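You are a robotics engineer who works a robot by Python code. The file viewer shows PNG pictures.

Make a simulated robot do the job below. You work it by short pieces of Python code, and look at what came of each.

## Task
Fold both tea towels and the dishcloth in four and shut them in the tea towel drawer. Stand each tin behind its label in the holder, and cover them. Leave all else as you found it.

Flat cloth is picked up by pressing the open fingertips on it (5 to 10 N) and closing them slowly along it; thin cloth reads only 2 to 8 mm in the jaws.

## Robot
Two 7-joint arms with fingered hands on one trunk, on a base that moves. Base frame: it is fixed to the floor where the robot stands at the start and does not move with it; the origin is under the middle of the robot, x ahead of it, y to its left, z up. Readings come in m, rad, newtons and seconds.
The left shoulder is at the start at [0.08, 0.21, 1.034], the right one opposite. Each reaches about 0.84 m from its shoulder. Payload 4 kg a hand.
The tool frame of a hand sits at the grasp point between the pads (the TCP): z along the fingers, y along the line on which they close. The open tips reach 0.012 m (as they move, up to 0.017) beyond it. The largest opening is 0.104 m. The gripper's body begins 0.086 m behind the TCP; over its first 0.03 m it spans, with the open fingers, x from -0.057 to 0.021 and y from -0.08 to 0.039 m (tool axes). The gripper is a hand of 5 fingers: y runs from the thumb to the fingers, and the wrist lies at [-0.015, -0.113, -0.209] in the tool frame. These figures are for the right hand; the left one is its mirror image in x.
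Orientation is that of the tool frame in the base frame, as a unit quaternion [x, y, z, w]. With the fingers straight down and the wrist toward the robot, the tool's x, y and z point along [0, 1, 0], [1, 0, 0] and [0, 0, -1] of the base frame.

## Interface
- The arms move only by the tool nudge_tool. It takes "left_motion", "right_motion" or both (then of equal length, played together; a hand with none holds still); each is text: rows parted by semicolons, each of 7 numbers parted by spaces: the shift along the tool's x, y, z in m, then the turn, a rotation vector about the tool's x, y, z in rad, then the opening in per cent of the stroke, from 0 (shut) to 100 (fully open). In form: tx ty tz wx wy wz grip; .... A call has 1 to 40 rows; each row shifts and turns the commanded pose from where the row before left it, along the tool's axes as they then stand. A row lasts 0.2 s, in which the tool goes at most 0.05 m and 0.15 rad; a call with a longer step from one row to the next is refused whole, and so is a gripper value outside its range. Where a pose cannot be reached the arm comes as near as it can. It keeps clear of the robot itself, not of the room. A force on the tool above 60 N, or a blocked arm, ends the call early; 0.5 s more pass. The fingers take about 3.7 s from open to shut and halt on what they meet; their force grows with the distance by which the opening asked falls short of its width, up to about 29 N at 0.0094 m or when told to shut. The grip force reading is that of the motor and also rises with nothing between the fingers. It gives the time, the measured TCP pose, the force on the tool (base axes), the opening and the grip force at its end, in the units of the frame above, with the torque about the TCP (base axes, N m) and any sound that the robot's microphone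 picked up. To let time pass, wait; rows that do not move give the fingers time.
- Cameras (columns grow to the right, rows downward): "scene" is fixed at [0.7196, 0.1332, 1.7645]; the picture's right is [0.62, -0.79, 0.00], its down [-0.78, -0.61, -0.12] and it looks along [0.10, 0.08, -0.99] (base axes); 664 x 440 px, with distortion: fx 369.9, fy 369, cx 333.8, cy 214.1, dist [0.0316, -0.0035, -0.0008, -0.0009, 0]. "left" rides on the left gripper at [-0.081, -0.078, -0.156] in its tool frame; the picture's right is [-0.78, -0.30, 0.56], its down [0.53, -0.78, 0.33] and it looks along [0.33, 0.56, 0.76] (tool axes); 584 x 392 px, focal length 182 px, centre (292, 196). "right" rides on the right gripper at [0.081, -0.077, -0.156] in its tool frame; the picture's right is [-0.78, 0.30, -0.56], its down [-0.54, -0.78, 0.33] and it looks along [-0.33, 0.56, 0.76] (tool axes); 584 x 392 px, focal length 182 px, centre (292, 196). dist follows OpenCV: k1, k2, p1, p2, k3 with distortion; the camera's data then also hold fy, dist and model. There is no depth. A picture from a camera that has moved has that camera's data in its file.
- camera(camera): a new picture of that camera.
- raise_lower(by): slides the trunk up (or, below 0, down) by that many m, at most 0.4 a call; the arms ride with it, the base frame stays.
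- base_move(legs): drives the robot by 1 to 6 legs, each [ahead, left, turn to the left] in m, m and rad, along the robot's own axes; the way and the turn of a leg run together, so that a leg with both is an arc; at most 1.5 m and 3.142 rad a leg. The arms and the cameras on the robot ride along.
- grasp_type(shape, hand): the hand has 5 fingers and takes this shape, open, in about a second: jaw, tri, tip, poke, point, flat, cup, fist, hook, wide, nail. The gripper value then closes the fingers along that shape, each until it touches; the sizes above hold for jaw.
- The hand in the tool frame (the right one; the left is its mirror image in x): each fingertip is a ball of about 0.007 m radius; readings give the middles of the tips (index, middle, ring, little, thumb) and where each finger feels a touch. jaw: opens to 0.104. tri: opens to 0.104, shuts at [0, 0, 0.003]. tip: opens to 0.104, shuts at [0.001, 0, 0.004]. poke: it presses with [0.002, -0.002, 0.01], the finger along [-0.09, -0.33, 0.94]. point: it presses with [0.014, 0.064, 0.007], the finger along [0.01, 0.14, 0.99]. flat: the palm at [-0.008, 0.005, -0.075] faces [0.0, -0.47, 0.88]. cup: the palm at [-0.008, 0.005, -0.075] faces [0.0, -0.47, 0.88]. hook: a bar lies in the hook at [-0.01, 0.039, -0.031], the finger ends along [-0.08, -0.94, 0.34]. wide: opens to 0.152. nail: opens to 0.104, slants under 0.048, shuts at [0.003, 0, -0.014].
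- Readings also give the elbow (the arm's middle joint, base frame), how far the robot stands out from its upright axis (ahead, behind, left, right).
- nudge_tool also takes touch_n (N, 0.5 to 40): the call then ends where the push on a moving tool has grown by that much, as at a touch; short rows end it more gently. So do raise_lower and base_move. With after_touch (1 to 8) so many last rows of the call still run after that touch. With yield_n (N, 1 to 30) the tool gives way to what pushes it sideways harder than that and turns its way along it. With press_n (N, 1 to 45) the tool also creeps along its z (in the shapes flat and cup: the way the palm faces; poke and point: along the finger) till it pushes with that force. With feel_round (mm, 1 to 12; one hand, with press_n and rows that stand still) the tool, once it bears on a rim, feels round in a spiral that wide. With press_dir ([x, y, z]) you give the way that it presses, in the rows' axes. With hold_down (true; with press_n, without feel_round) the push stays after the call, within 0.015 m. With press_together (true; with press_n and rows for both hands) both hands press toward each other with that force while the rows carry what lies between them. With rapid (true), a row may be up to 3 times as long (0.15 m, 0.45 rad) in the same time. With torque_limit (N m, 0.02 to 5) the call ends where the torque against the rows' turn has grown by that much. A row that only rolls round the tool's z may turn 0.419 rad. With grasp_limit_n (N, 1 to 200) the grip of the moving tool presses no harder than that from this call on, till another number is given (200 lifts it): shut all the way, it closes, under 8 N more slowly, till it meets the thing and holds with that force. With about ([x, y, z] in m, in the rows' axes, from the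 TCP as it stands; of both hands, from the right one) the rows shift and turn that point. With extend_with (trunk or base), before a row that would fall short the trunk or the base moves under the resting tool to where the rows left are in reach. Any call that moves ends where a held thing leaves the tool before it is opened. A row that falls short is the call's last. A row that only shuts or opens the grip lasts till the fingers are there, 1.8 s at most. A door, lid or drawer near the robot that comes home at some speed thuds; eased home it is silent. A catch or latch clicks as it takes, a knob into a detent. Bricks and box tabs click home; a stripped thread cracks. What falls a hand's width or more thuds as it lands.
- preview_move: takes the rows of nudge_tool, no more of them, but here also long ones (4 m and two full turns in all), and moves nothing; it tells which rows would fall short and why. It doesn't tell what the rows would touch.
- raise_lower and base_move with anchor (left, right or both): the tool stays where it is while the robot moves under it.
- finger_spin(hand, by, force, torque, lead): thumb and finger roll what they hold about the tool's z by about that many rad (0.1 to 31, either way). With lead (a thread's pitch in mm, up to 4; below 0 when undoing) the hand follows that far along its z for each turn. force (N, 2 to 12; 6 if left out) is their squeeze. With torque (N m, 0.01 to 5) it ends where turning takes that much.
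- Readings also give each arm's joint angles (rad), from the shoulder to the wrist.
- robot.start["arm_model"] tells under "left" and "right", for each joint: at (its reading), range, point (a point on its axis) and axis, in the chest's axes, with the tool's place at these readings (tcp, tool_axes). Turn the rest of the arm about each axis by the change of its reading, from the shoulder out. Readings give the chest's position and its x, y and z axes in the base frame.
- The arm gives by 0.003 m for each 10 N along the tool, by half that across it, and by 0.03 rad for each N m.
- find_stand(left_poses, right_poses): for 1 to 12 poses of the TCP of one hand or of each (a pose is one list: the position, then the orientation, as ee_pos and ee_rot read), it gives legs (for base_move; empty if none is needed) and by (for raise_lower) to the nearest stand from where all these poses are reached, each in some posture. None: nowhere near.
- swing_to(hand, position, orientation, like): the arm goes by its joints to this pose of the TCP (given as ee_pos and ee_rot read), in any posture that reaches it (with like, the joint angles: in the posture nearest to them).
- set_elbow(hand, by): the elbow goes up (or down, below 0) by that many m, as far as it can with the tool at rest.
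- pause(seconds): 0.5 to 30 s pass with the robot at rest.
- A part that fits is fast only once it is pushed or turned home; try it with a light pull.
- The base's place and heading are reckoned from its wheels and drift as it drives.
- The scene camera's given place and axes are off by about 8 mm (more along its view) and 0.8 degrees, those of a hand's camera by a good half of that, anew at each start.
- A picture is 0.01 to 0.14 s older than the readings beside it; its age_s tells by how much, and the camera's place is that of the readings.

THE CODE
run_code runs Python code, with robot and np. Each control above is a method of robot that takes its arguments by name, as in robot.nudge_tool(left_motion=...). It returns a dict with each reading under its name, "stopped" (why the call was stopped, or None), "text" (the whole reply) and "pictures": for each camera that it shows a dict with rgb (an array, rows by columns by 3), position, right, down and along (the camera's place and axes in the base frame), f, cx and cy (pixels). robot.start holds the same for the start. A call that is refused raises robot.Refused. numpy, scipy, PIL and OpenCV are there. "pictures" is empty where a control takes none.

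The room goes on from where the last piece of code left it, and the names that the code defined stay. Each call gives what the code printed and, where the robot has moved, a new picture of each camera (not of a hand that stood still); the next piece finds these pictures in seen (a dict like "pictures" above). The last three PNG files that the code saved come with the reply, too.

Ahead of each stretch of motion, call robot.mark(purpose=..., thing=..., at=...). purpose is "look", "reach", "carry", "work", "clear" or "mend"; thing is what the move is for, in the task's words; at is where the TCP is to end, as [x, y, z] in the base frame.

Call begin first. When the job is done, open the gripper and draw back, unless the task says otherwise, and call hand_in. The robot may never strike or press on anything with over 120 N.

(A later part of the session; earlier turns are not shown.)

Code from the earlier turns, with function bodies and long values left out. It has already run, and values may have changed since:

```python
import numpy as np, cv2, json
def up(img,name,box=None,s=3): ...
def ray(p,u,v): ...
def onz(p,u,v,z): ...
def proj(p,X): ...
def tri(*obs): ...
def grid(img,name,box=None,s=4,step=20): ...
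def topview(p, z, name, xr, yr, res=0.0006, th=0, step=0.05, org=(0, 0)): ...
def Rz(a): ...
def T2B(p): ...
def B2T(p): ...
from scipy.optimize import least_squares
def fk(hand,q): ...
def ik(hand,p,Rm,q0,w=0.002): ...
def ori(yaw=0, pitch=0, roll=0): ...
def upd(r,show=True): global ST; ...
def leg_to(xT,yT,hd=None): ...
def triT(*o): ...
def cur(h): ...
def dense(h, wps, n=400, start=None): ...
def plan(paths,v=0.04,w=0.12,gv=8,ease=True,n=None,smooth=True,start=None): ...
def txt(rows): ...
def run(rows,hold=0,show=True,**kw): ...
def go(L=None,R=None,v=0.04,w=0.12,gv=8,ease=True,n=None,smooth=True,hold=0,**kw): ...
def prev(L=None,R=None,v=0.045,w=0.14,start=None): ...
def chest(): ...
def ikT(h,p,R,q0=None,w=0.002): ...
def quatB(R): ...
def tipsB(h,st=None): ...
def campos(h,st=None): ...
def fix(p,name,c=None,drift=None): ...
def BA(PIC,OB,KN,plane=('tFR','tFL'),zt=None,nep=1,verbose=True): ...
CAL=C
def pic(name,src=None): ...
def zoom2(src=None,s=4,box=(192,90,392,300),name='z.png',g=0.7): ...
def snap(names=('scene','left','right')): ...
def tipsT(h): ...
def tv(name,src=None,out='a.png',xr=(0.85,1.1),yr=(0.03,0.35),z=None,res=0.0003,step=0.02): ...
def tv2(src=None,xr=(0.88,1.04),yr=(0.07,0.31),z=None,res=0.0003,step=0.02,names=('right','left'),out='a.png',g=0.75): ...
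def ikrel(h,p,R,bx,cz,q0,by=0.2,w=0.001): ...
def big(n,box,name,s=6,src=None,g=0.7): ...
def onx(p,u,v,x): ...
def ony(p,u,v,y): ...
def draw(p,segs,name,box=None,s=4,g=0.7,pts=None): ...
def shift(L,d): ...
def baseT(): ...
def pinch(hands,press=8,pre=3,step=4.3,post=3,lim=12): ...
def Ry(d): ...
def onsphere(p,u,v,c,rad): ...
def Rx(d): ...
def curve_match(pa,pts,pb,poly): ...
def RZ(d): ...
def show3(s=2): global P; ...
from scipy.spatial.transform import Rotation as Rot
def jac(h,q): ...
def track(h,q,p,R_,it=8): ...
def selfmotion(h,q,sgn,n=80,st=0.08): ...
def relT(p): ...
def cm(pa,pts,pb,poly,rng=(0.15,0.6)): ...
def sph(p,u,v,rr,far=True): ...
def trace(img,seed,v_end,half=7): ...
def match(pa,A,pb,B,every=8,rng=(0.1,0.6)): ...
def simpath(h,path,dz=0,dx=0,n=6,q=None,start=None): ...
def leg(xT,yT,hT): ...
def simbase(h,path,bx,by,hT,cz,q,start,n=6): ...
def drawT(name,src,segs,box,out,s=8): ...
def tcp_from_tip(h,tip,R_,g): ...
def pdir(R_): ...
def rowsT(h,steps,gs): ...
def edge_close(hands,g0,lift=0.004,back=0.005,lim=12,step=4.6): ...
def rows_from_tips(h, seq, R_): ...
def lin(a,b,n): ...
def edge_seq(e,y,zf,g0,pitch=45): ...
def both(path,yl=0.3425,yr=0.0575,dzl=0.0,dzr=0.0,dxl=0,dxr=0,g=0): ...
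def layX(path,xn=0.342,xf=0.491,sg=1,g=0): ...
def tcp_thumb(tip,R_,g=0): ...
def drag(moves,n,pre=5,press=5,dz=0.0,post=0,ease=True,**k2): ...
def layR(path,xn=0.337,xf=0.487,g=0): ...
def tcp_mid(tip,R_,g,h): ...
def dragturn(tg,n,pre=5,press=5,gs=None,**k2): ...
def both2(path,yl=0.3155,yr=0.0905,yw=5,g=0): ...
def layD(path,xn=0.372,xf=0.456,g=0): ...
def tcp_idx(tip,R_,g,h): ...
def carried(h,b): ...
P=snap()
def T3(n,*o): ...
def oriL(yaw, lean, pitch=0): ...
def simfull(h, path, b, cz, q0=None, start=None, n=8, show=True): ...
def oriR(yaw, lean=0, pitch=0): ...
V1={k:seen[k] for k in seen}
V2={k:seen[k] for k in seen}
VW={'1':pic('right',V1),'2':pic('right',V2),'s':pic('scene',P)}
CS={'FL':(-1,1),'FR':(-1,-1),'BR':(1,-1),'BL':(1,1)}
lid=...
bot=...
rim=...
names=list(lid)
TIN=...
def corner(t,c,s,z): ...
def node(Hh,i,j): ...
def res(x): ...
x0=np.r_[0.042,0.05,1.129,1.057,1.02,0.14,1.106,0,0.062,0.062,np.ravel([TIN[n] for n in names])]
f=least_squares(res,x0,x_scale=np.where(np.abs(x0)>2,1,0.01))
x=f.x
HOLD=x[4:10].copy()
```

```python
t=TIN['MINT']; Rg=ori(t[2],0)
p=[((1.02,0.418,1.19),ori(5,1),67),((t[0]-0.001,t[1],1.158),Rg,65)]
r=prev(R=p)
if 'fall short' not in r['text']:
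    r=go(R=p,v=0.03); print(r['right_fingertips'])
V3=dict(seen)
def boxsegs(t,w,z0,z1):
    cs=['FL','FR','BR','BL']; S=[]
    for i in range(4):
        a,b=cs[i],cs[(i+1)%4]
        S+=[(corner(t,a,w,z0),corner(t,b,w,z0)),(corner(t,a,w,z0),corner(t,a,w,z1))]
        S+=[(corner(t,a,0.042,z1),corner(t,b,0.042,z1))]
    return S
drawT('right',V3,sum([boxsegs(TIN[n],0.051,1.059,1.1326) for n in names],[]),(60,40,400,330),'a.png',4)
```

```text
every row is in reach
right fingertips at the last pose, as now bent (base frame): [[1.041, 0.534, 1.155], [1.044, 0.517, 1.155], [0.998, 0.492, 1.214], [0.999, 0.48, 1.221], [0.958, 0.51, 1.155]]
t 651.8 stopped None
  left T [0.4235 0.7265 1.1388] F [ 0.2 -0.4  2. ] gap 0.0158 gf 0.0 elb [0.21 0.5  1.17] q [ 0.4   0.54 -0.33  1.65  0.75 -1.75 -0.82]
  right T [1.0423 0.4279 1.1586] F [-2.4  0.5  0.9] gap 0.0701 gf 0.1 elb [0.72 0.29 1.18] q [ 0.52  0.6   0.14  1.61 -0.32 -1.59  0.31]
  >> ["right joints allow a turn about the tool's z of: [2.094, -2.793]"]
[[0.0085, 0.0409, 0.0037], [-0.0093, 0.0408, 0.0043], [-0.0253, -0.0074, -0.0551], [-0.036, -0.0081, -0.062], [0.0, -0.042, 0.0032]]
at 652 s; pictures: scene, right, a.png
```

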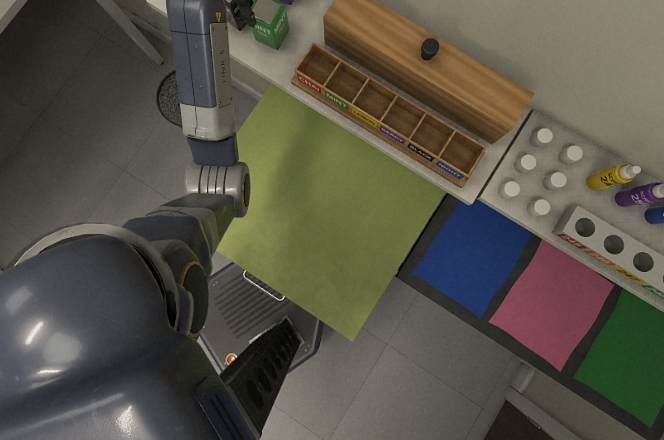

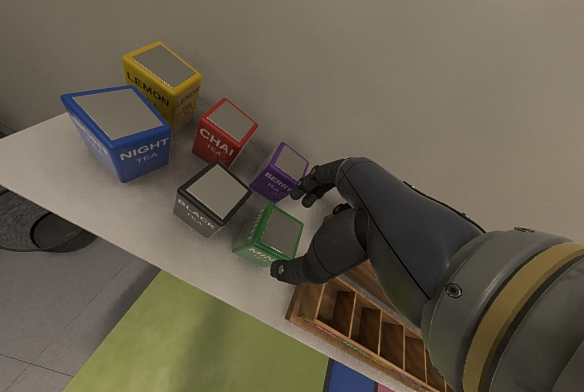

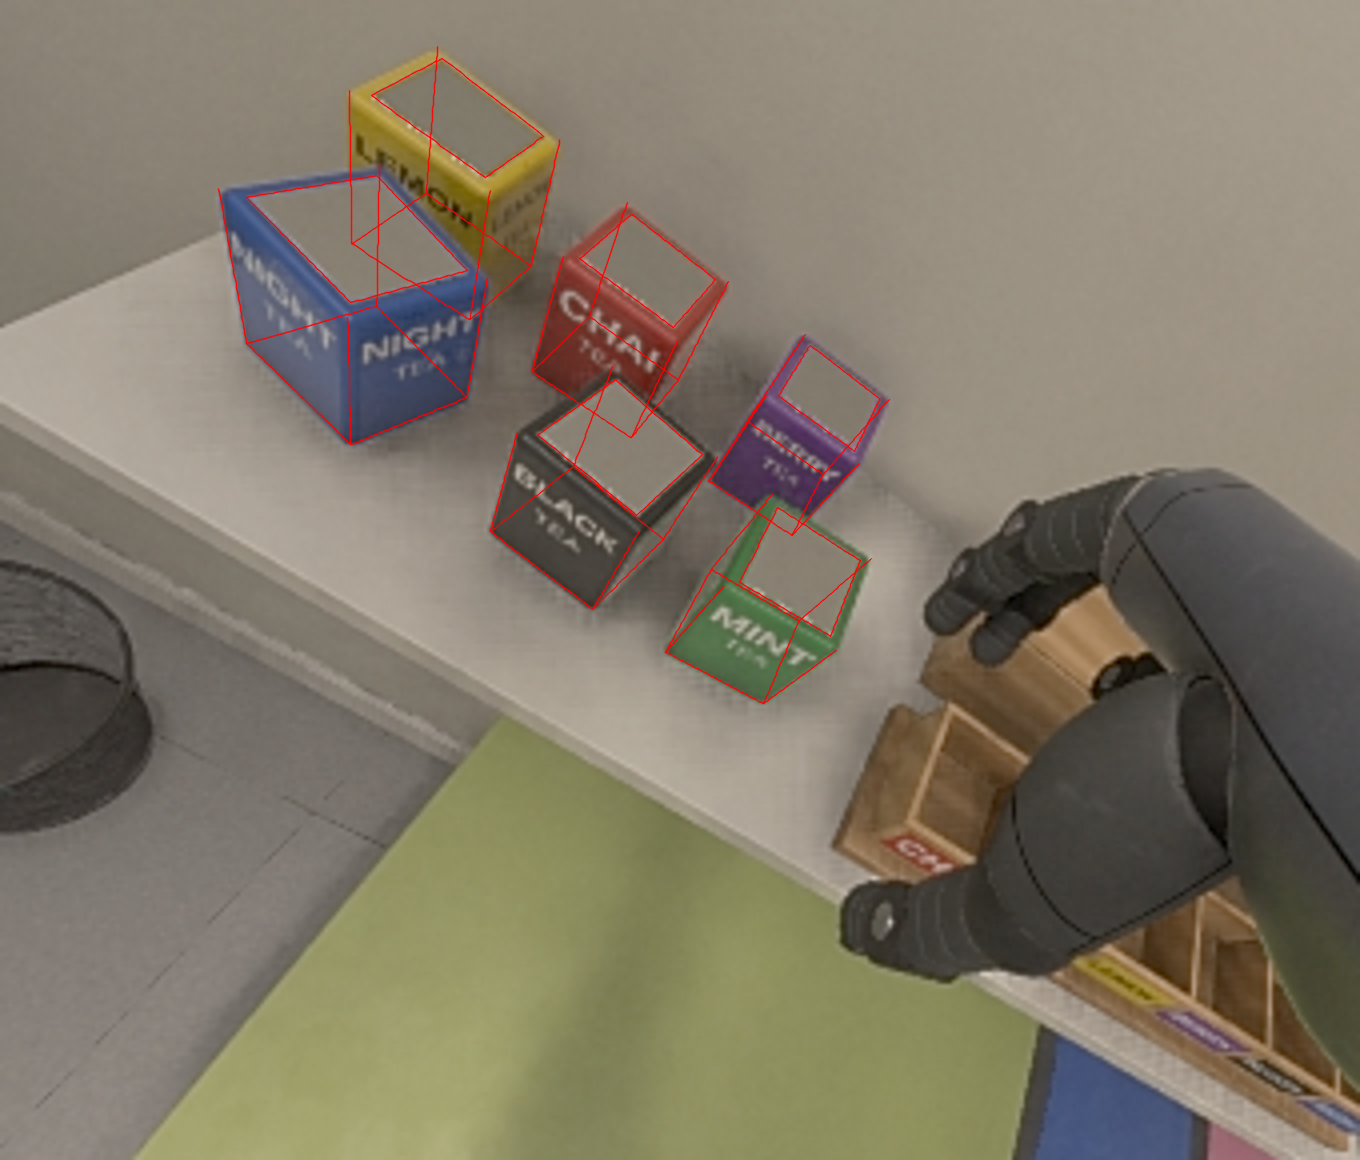

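```python
V3=dict(seen)
def holdsegs(Hh):
    return [(node(Hh,0,j),node(Hh,6,j)) for j in(0,1)]+[(node(Hh,i,0),node(Hh,i,1)) for i in range(7)]
S=sum([boxsegs(TIN[n],0.051,1.059,1.1326) for n in names],[])+holdsegs(HOLD)
drawT('right',V3,S,(50,30,330,290),'a.png',5)
drawT('right',V3,S,(225,190,445,392),'b.png',6)
big('right',(275,255,445,392),'c.png',8,V3)
print(tipsT('right')); print(proj(pic('right',V3),T2B(tipsT('right')[0])),proj(pic('right',V3),T2B(tipsT('right')[4])))
```

```text
[[1.0822 0.4403 1.155 ]
 [1.0838 0.4226 1.1543]
 [1.0372 0.4018 1.2136]
 [1.0375 0.3911 1.2204]
 [1.0005 0.4239 1.1553]]
[[295.0966 194.1141]] [[277.0432 268.6921]]
at 652 s; pictures: a.png, b.png, c.png
```

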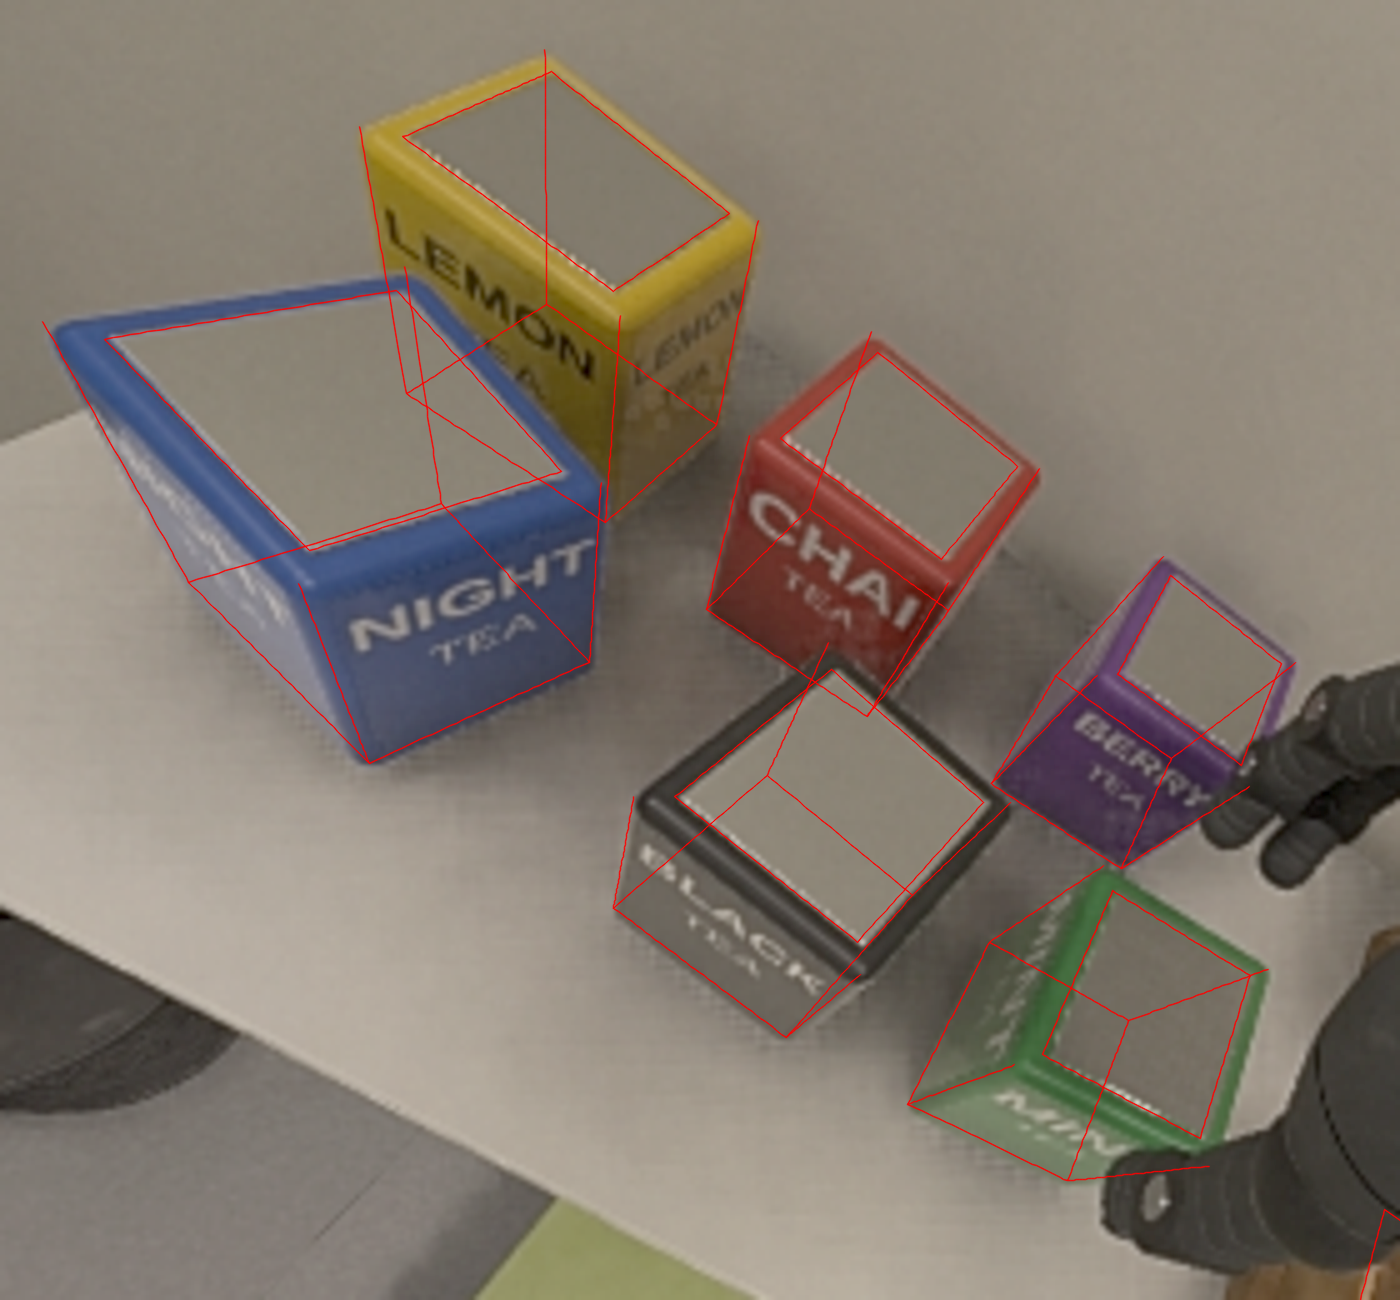

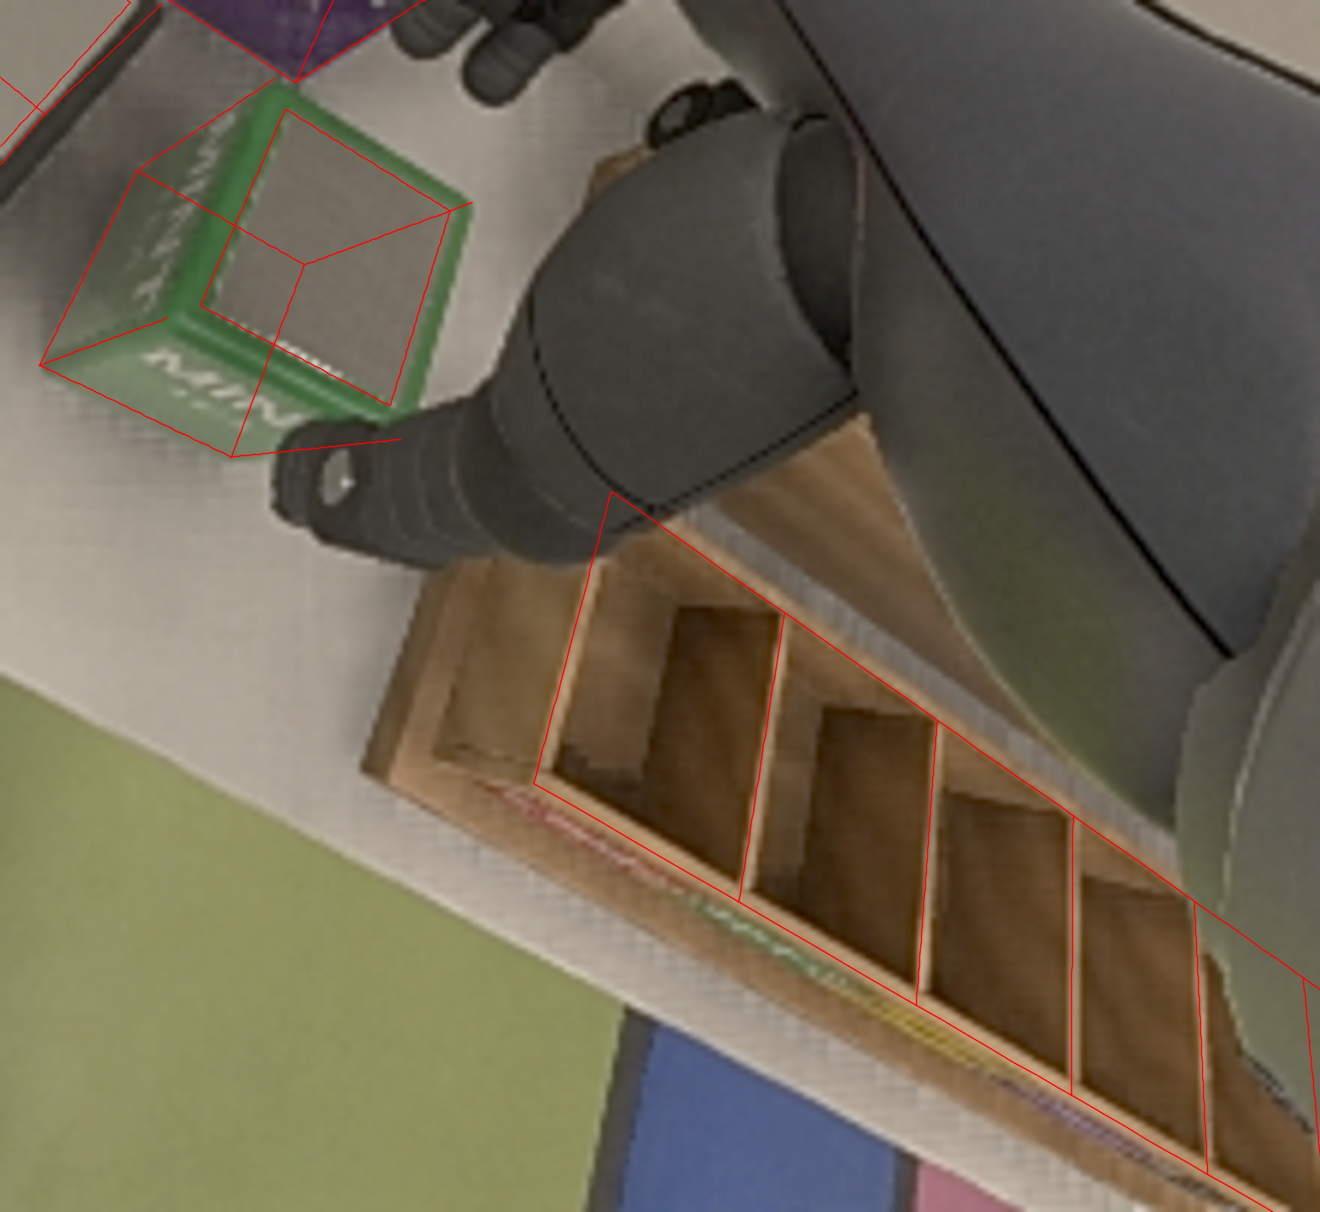

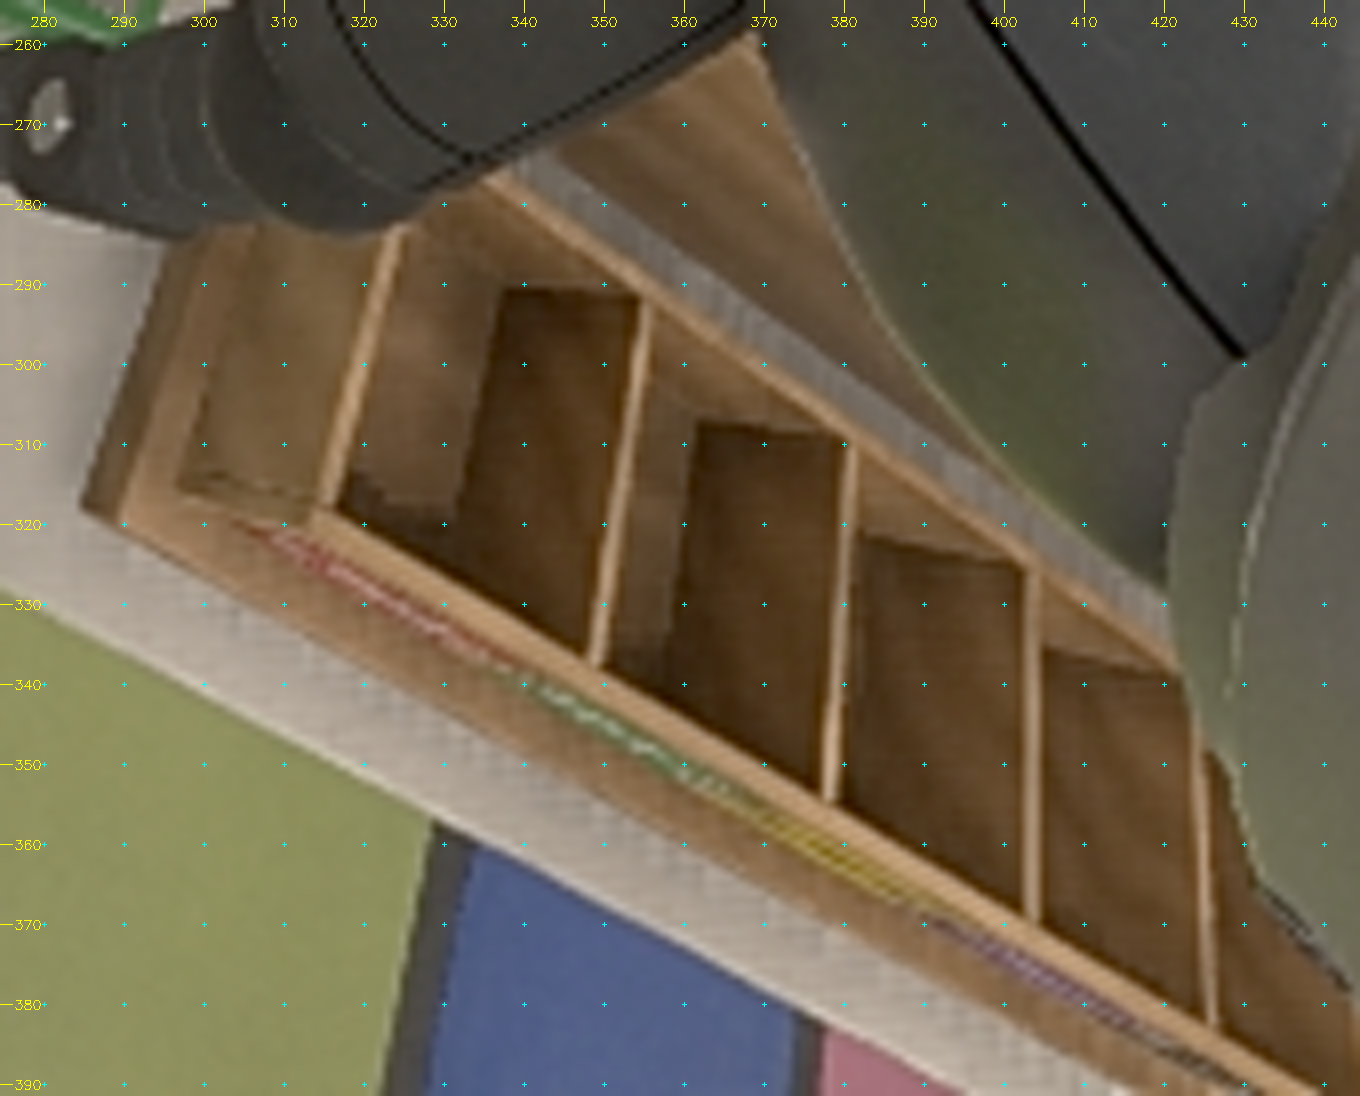

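```python
VW['3']=pic('right',V3)
rim+= [('3',0,0,314.8,319.2),('3',1,0,348.6,339.3),('3',1,1,355.5,291),('3',2,0,378,355.8),('3',2,1,381,309.3),('3',3,0,403.6,370.8),('3',3,1,403.6,324.8),('3',4,0,426,383.8)]
f=least_squares(res,x,x_scale=np.where(np.abs(x0)>2,1,0.01)); x=f.x
print('rms',np.sqrt(np.mean(f.fun**2)),np.abs(f.fun).max()); print('lid,w,zl,zs',x[:4]); print('holder',x[4:10])
for i,n in enumerate(names): TIN[n]=x[10+3*i:13+3*i].copy(); print(n,TIN[n])
HOLD=x[4:10].copy()
ORDER=['CHAI','MINT','LEMON','BERRY','BLACK','NIGHT']
def pocket(n): return node(HOLD,ORDER.index(n)+0.5,0.5)
print({n:pocket(n) for n in ORDER})
t=TIN['MINT']; Rg=ori(t[2],0)
r=go(R=[((t[0],t[1],1.1146),Rg,64)],v=0.016)
r=run({'right':[np.r_[np.zeros(6),30]]},hold=1,grasp_limit_n=12)
print(r['right_fingertips'],r.get('right_touch'))
```

```text
rms 0.3730951302158476 1.2448899721908333
lid,w,zl,zs [0.042  0.0511 1.1326 1.059 ]
holder [ 1.0162  0.1433  1.1096 -0.1845  0.0621  0.0606]
LEMON [1.1262 0.6347 5.1411]
NIGHT [  1.0483   0.613  -13.6947]
CHAI [1.1271 0.55   3.6302]
BLACK [ 1.0418  0.509  -5.1469]
BERRY [1.1381 0.4585 4.5256]
MINT [1.0436 0.4273 5.5619]
{'CHAI': array([1.0167, 0.2984, 1.1096]), 'MINT': array([1.0165, 0.2364, 1.1096]), 'LEMON': array([1.0163, 0.1743, 1.1096]), 'BERRY': array([1.0161, 0.1122, 1.1096]), 'BLACK': array([1.0159, 0.0502, 1.1096]), 'NIGHT': array([ 1.0157, -0.0119,  1.1096])}
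t 653.1 stopped None
  left T [0.4235 0.7265 1.1388] F [ 0.3 -0.4  2. ] gap 0.0158 gf 0.1 elb [0.21 0.5  1.17] q [ 0.4   0.54 -0.33  1.65  0.75 -1.75 -0.82]
  right T [1.0439 0.4267 1.1153] F [-1.4  2.   2.9] gap 0.0683 gf 0.0 elb [0.71 0.28 1.16] q [ 0.52  0.52  0.14  1.56 -0.31 -1.46  0.34]
  >> ["right joints allow a turn about the tool's z of: [2.269, -2.618]"]
t 654.6 stopped None
  left T [0.4235 0.7264 1.1388] F [ 0.3 -0.3  2.1] gap 0.0158 gf 0.0 elb [0.21 0.5  1.17] q [ 0.4   0.54 -0.33  1.65  0.75 -1.75 -0.82]
  right T [1.044 0.427 1.115] F [-1.8  1.9  2.5] gap 0.0475 gf 12.5 elb [0.71 0.28 1.16] q [ 0.52  0.52  0.14  1.56 -0.31 -1.46  0.34]
  >> ["right joints allow a turn about the tool's z of: [2.269, -2.618]"]
[[0.0097, 0.0298, 0.0037], [-0.0091, 0.0297, 0.0047], [-0.0246, -0.0068, -0.0629], [-0.0368, -0.007, -0.0679], [-0.0011, -0.0335, 0.0039]] [[0.0087, 0.0252, 0.0034], [-0.0088, 0.0246, 0.0039], None, None, [0.0004, -0.0286, 0.0029]]
at 655 s; pictures: scene, right
```

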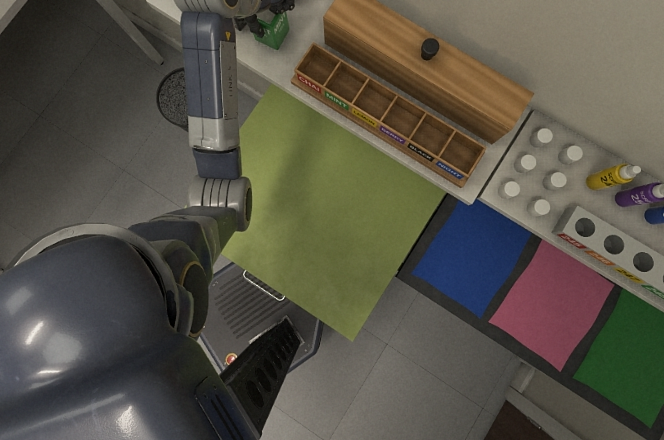

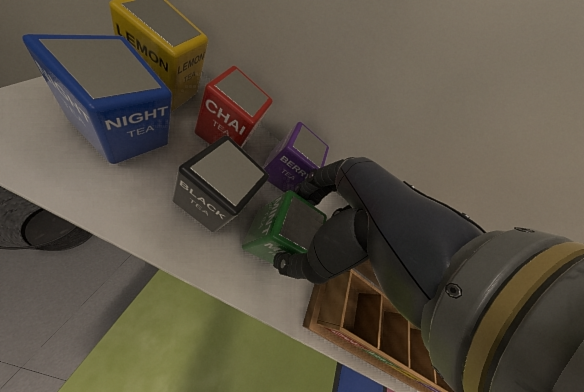

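```python
V4=dict(seen)
pk=pocket('MINT'); Rp=ori(HOLD[3],0)
robot.mark(purpose='carry',thing='MINT tin',at=[float(v) for v in T2B((pk[0],pk[1],1.13))])
p=[((1.042,0.424,1.165),Rg,30),((1.032,0.37,1.192),ori(3,0),30),((1.02,0.27,1.19),Rp,30),((pk[0]+0.0018,pk[1],1.176),Rp,30)]
r=prev(R=p)
if 'fall short' not in r['text']:
    r=go(R=p,v=0.028); print(r['right_fingertips'],r.get('right_touch'))
V5=snap(('right','scene'))
big('right',(215,165,375,325),'a.png',8,V5,0.55)
```

```text
every row is in reach
right fingertips at the last pose, as now bent (base frame): [[1.022, 0.337, 1.172], [1.024, 0.319, 1.172], [0.988, 0.3, 1.239], [0.989, 0.289, 1.244], [0.959, 0.322, 1.173]]
t 657.3 stopped None
  left T [0.4238 0.7264 1.1388] F [ 0.3 -0.5  1.9] gap 0.0158 gf 0.0 elb [0.21 0.5  1.17] q [ 0.4   0.54 -0.33  1.64  0.75 -1.75 -0.82]
  right T [1.0175 0.2363 1.176 ] F [-2.5  1.   1.7] gap 0.0473 gf 11.6 elb [0.71 0.25 1.16] q [ 0.82  0.46  0.34  1.95 -0.15 -1.73 -0.08]
  >> ["right joints allow a turn about the tool's z of: [3.316, -3.665]"]
[[0.0075, 0.0302, 0.0036], [-0.0091, 0.0297, 0.0047], [-0.0244, -0.0047, -0.0654], [-0.0363, -0.0052, -0.0703], [-0.0011, -0.0335, 0.0039]] [[0.0088, 0.0248, 0.0049], [-0.0091, 0.0251, 0.0044], None, None, [0.0004, -0.0292, 0.003]]
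at 657 s; pictures: scene, right, a.png
```

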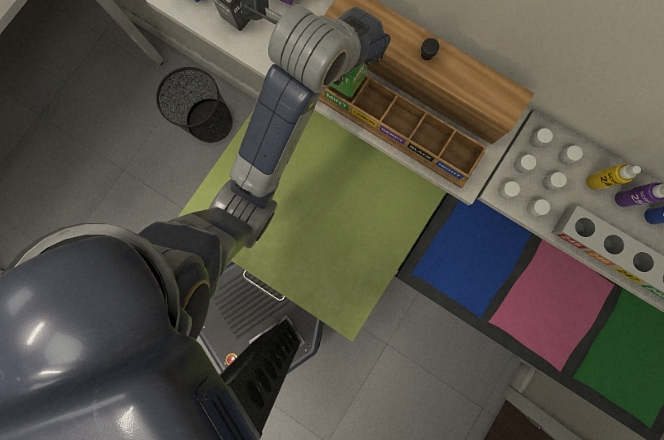

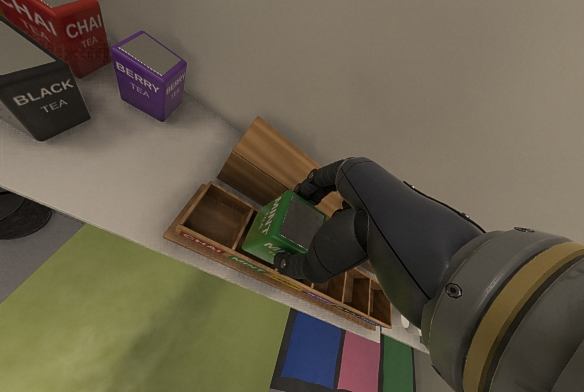

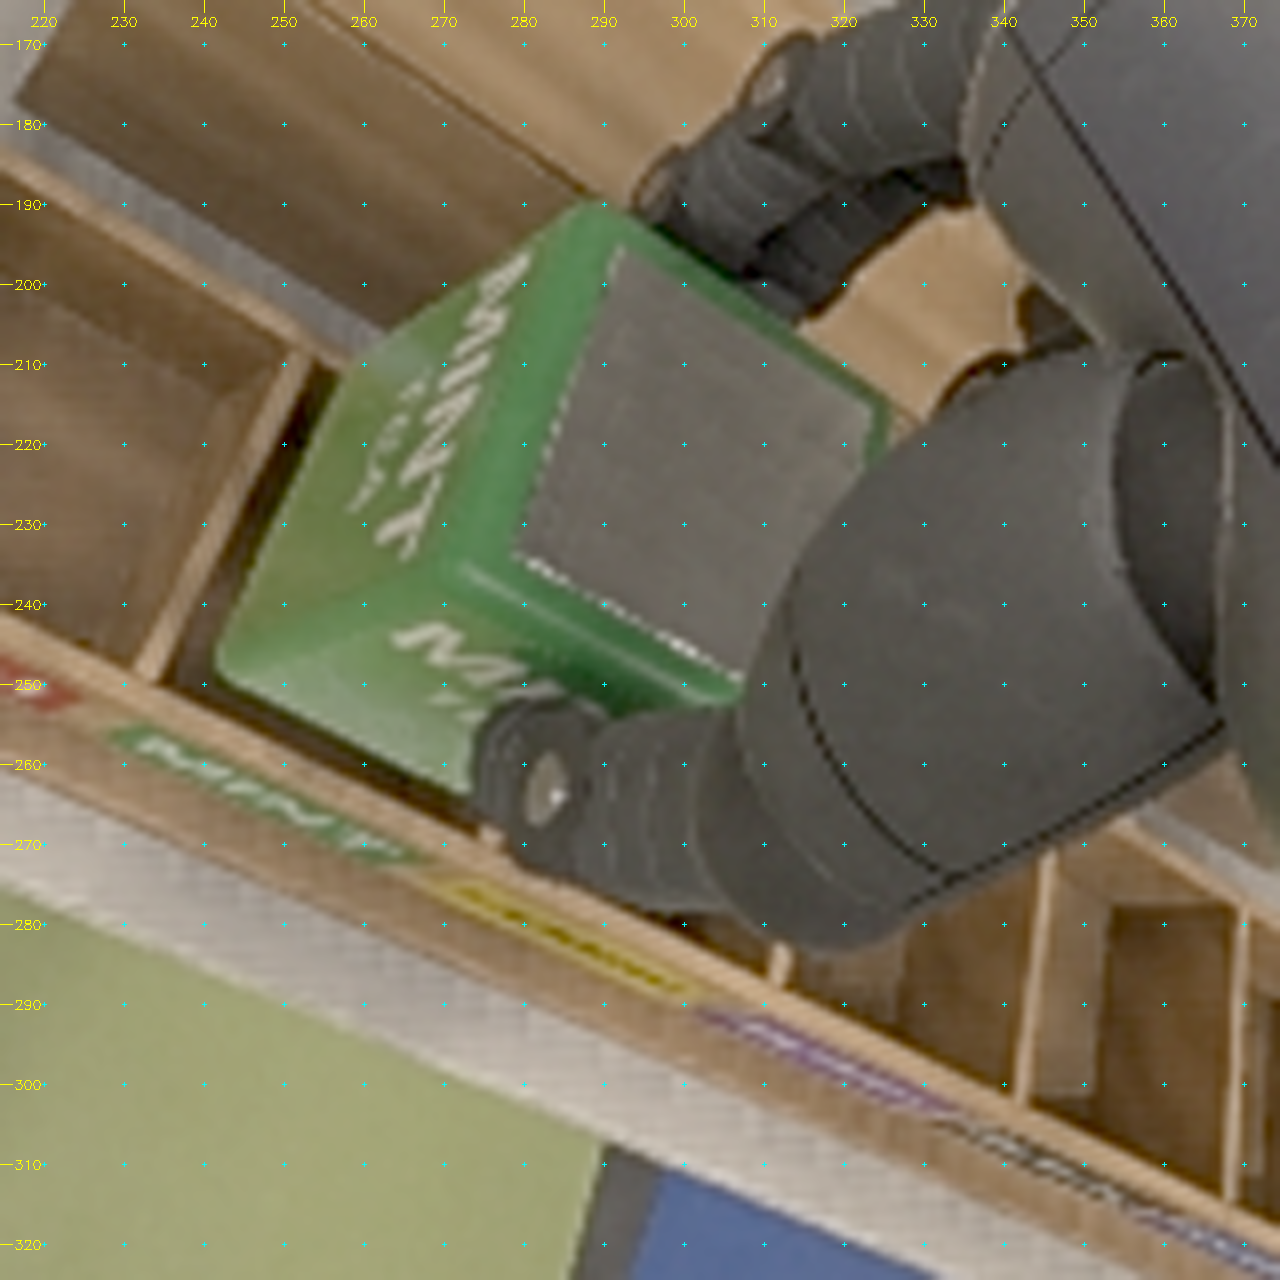

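```python
VW['5']=pic('right',V5)
big('right',(155,170,405,335),'b.png',6,V5,0.6)
rim+=[('5',1,0,232.3,250.8),('5',1,1,253,208),('5',3,0,311.3,289.2),('5',4,0,341.8,303.7),('5',5,0,367.8,316)]
f=least_squares(res,x,x_scale=np.where(np.abs(x0)>2,1,0.01)); x=f.x
print('rms',np.sqrt(np.mean(f.fun**2)),np.abs(f.fun).max(),f.fun[-10:]); print('holder',x[4:10]); HOLD=x[4:10].copy()
def fit_tin(p_,lidobs,botobs,t0,z0,free_tilt=False):
    def model(v):
        Rm=RZ(v[3])@Rot.from_rotvec(np.radians([v[4],v[5],0])).as_matrix()
        return v[:3],Rm
    def rs(v):
        c,Rm=model(v); e=[]
        for k,u,vv in lidobs: e+=list(proj(p_,T2B(c+Rm@np.r_[np.array(CS[k])*0.021,0]))[0]-[u,vv])
        for k,u,vv in botobs: e+=list(0.7*(proj(p_,T2B(c+Rm@np.r_[np.array(CS[k])*0.0255,-0.0736]))[0]-[u,vv]))
        e+=[(v[2]-z0)/0.002,v[4]/3,v[5]/3]
        return np.array(e)
    f=least_squares(rs,np.r_[t0[:2],z0,t0[2],0,0],x_scale=[.01,.01,.01,1,1,1]); c,Rm=model(f.x)
    b=c+Rm@[0,0,-0.0736]
    print('top',c,'yaw,rx,ry',f.x[3:],'bottom',b,'res',np.round(f.fun,1)); return c,Rm,b
c,Rm,b=fit_tin(VW['5'],[('BL',292,195),('FL',278.4,233.8),('BR',323.6,215)],[('FL',240.6,248.3),('BL',258,210.3)],(1.016,0.236,0),1.176+0.0176)
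print('pocket',pocket('MINT'))
def posesegs(c,Rm):
    cs=['FL','FR','BR','BL']; S=[]; k=lambda a,w,z:c+Rm@np.r_[np.array(CS[a])*w/2,z]
    for i in range(4):
        a,b=cs[i],cs[(i+1)%4]
        S+=[(k(a,.051,-.0736),k(b,.051,-.0736)),(k(a,.051,-.0736),k(a,.051,0)),(k(a,.042,0),k(b,.042,0))]
    return S
drawT('right',V5,posesegs(c,Rm)+holdsegs(HOLD),(155,170,405,335),'a.png',6)
```

```text
rms 0.37937976687904784 1.2448901806639583 [-0.5955 -0.5026  0.15   -0.4357 -0.1338 -0.6977 -0.0422 -0.4893  0.1922 -0.1759]
holder [ 1.0162  0.1429  1.1094 -0.2295  0.0621  0.0607]
top [1.0177 0.2363 1.1949] yaw,rx,ry [ 1.0287 -0.0002  0.9326] bottom [1.0165 0.2363 1.1213] res [-0.2 -0.   0.2 -0.  -0.7  0.4  0.5 -0.4  0.   0.   0.7 -0.   0.3]
pocket [1.0165 0.236  1.1094]
at 657 s; pictures: b.png, a.png
```

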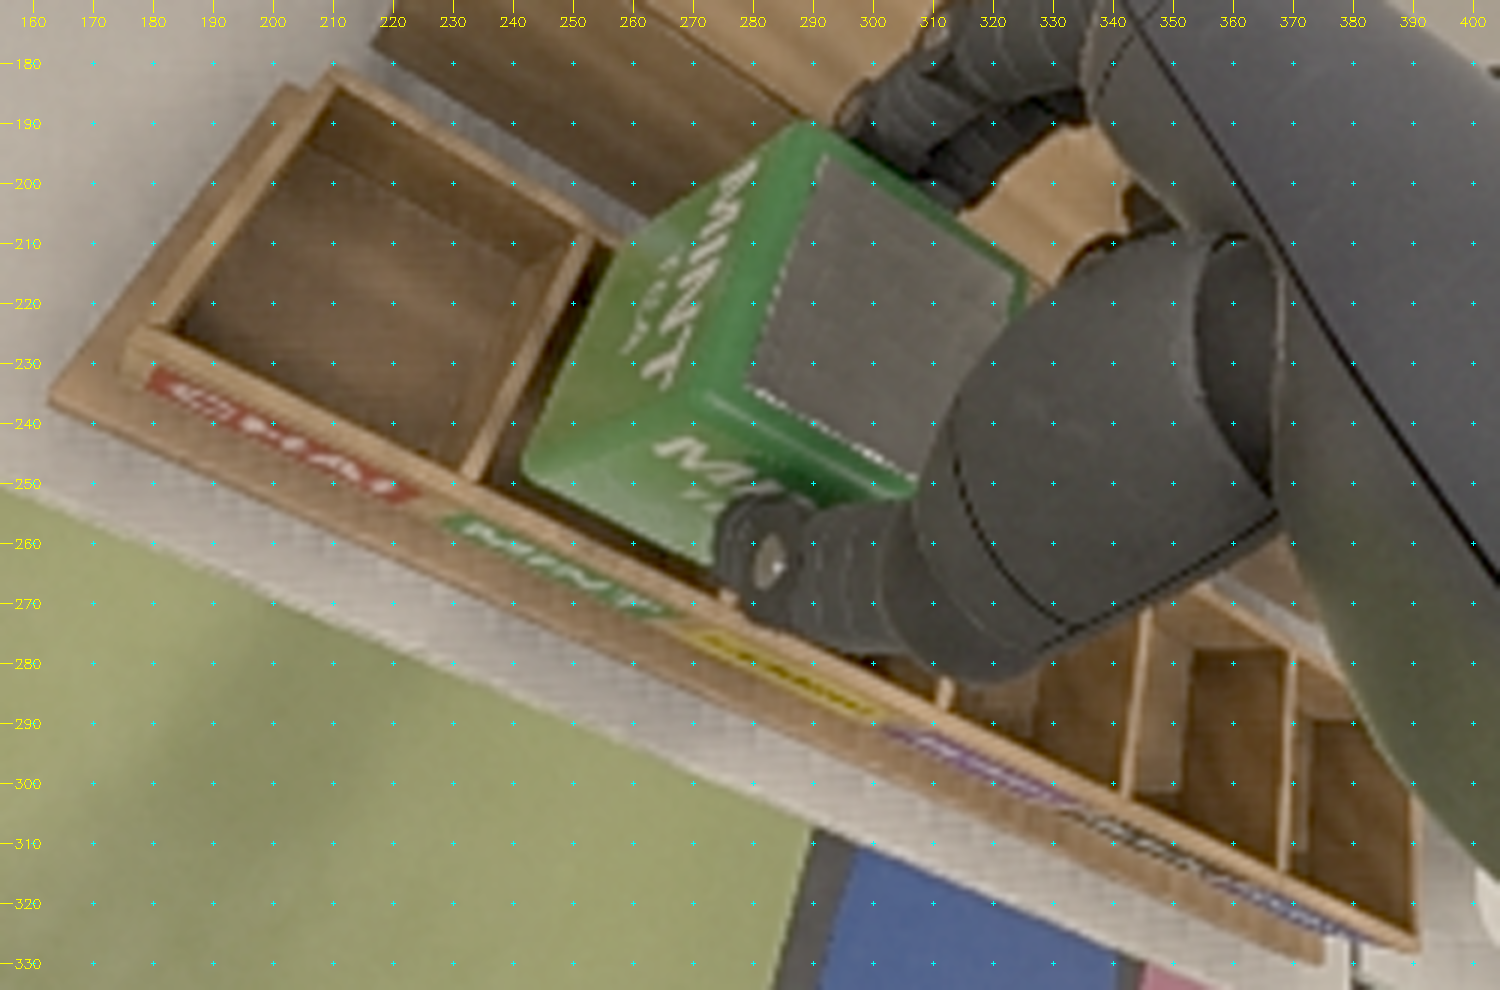

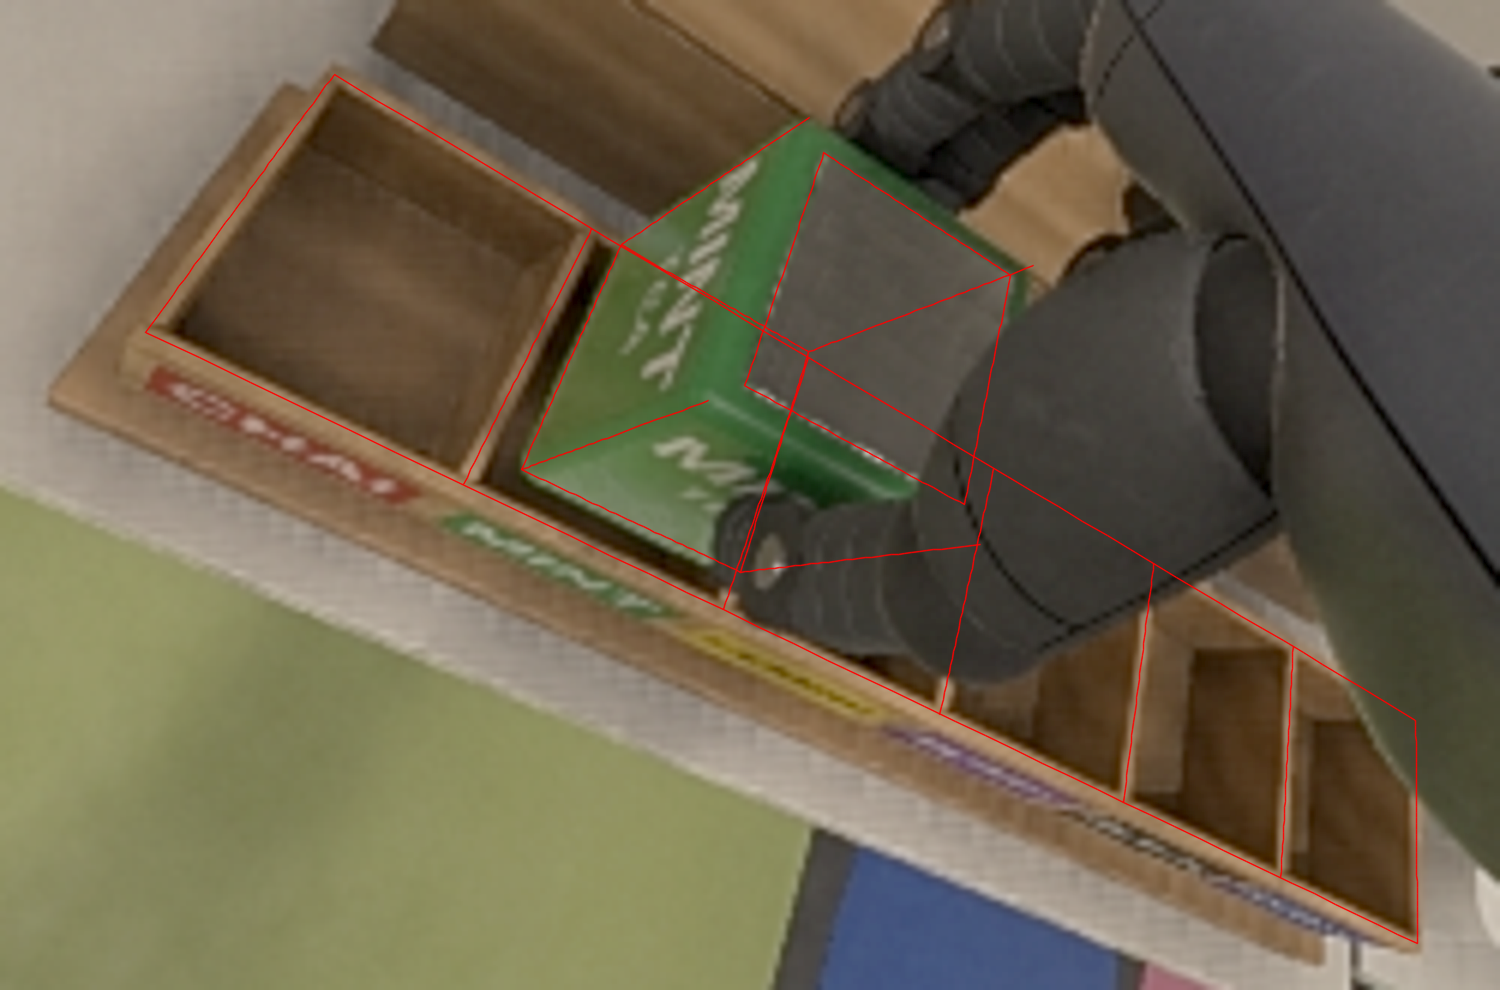

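```python
p0,R0_=cur('right')
r=go(R=[((p0[0]-0.0003,p0[1]-0.0005,1.122),ori(HOLD[3]-0.6,0),30)],v=0.005,ease=False,touch_n=6)
print(r['right_fingertips'],r.get('right_touch'))
```

```text
t 660.3 stopped stopped in row 11 (right hand): the force on the tool changed by as much as was asked; the commanded pose now lies on the row's line, as far along as the tool got
  left T [0.4236 0.7265 1.1388] F [-0.2 -1.2  0.2] gap 0.0158 gf 0.1 elb [0.21 0.5  1.17] q [ 0.4   0.54 -0.33  1.64  0.75 -1.75 -0.82]
  right T [1.0184 0.2365 1.1289] F [-1.1  0.4  2.4] gap 0.0473 gf 11.8 elb [0.67 0.24 1.14] q [ 0.8   0.32  0.36  1.91 -0.1  -1.55 -0.04]
  >> ["right joints allow a turn about the tool's z of: [3.316, -3.665]", "stopped in row 11 (right hand): the force on the tool changed by as much as was asked; the commanded pose now lies on the row's line, as far along as the tool got"]
[[0.0094, 0.03, 0.0038], [-0.0091, 0.0297, 0.0047], [-0.0245, -0.0044, -0.0659], [-0.0363, -0.0052, -0.0703], [-0.0011, -0.0335, 0.0039]] [[0.0086, 0.0243, 0.004], [-0.0086, 0.025, 0.0041], None, None, [0.0001, -0.0282, 0.0022]]
at 660 s; pictures: scene, right
```

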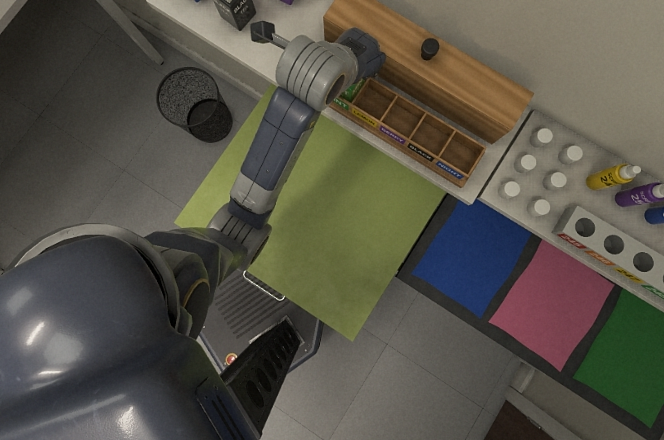

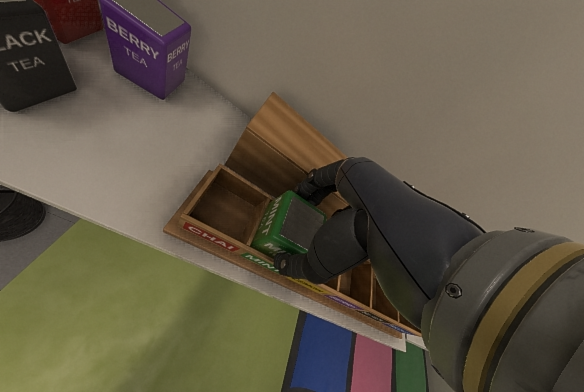

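```python
def mk(purpose,thing,at): robot.mark(purpose=purpose,thing=thing,at=[float(v) for v in T2B(at)])
def opn(g): return run({'right':[np.r_[np.zeros(6),g]]},show=False)
p0,R0_=cur('right'); t=TIN['BLACK']; Rg=ori(t[2],0)
up=((p0[0],p0[1]+0.003,1.166),R0_,62)
p=[up,((1.024,0.30,1.18),ori(-1,0),62),((1.039,0.48,1.175),Rg,62),((t[0]-0.001,t[1],1.152),Rg,62)]
r=prev(R=p+[((t[0]-0.001,t[1],1.1146),Rg,62)])
if 'fall short' not in r['text']:
    mk('clear','MINT tin',up[0]); r=opn(62); print(r['right_finger_gap'],r.get('right_touch'))
    mk('reach','BLACK tin',(t[0],t[1],1.1146))
    r=go(R=p,v=0.032)
    V6=snap(('right',))
    drawT('right',V6,sum([boxsegs(TIN[n],0.051,1.059,1.1326) for n in names if n!='MINT'],[])+holdsegs(HOLD),(100,60,450,392),'a.png',4)
    print(tipsT('right'))
```

```text
every row is in reach
right fingertips at the last pose, as now bent (base frame): [[1.022, 0.608, 1.109], [1.022, 0.59, 1.109], [0.988, 0.574, 1.179], [0.987, 0.562, 1.183], [0.958, 0.599, 1.11]]
0.0655 None
t 664.6 stopped None
  left T [0.4235 0.7264 1.1388] F [-0.2 -1.1 -0.3] gap 0.0158 gf 0.0 elb [0.21 0.5  1.17] q [ 0.4   0.54 -0.33  1.65  0.75 -1.75 -0.82]
  right T [1.0414 0.5089 1.1515] F [-1.4  0.6  1.4] gap 0.0655 gf 0.0 elb [0.73 0.34 1.2 ] q [ 0.35  0.74  0.11  1.33 -0.52 -1.58  0.67]
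  >> ["right joints allow a turn about the tool's z of: [1.396, -2.618]"]
[[1.0811 0.5148 1.1471]
 [1.0792 0.496  1.147 ]
 [1.0322 0.4848 1.2061]
 [1.0306 0.4743 1.2136]
 [1.0008 0.5124 1.1487]]
at 665 s; pictures: scene, right, a.png
```

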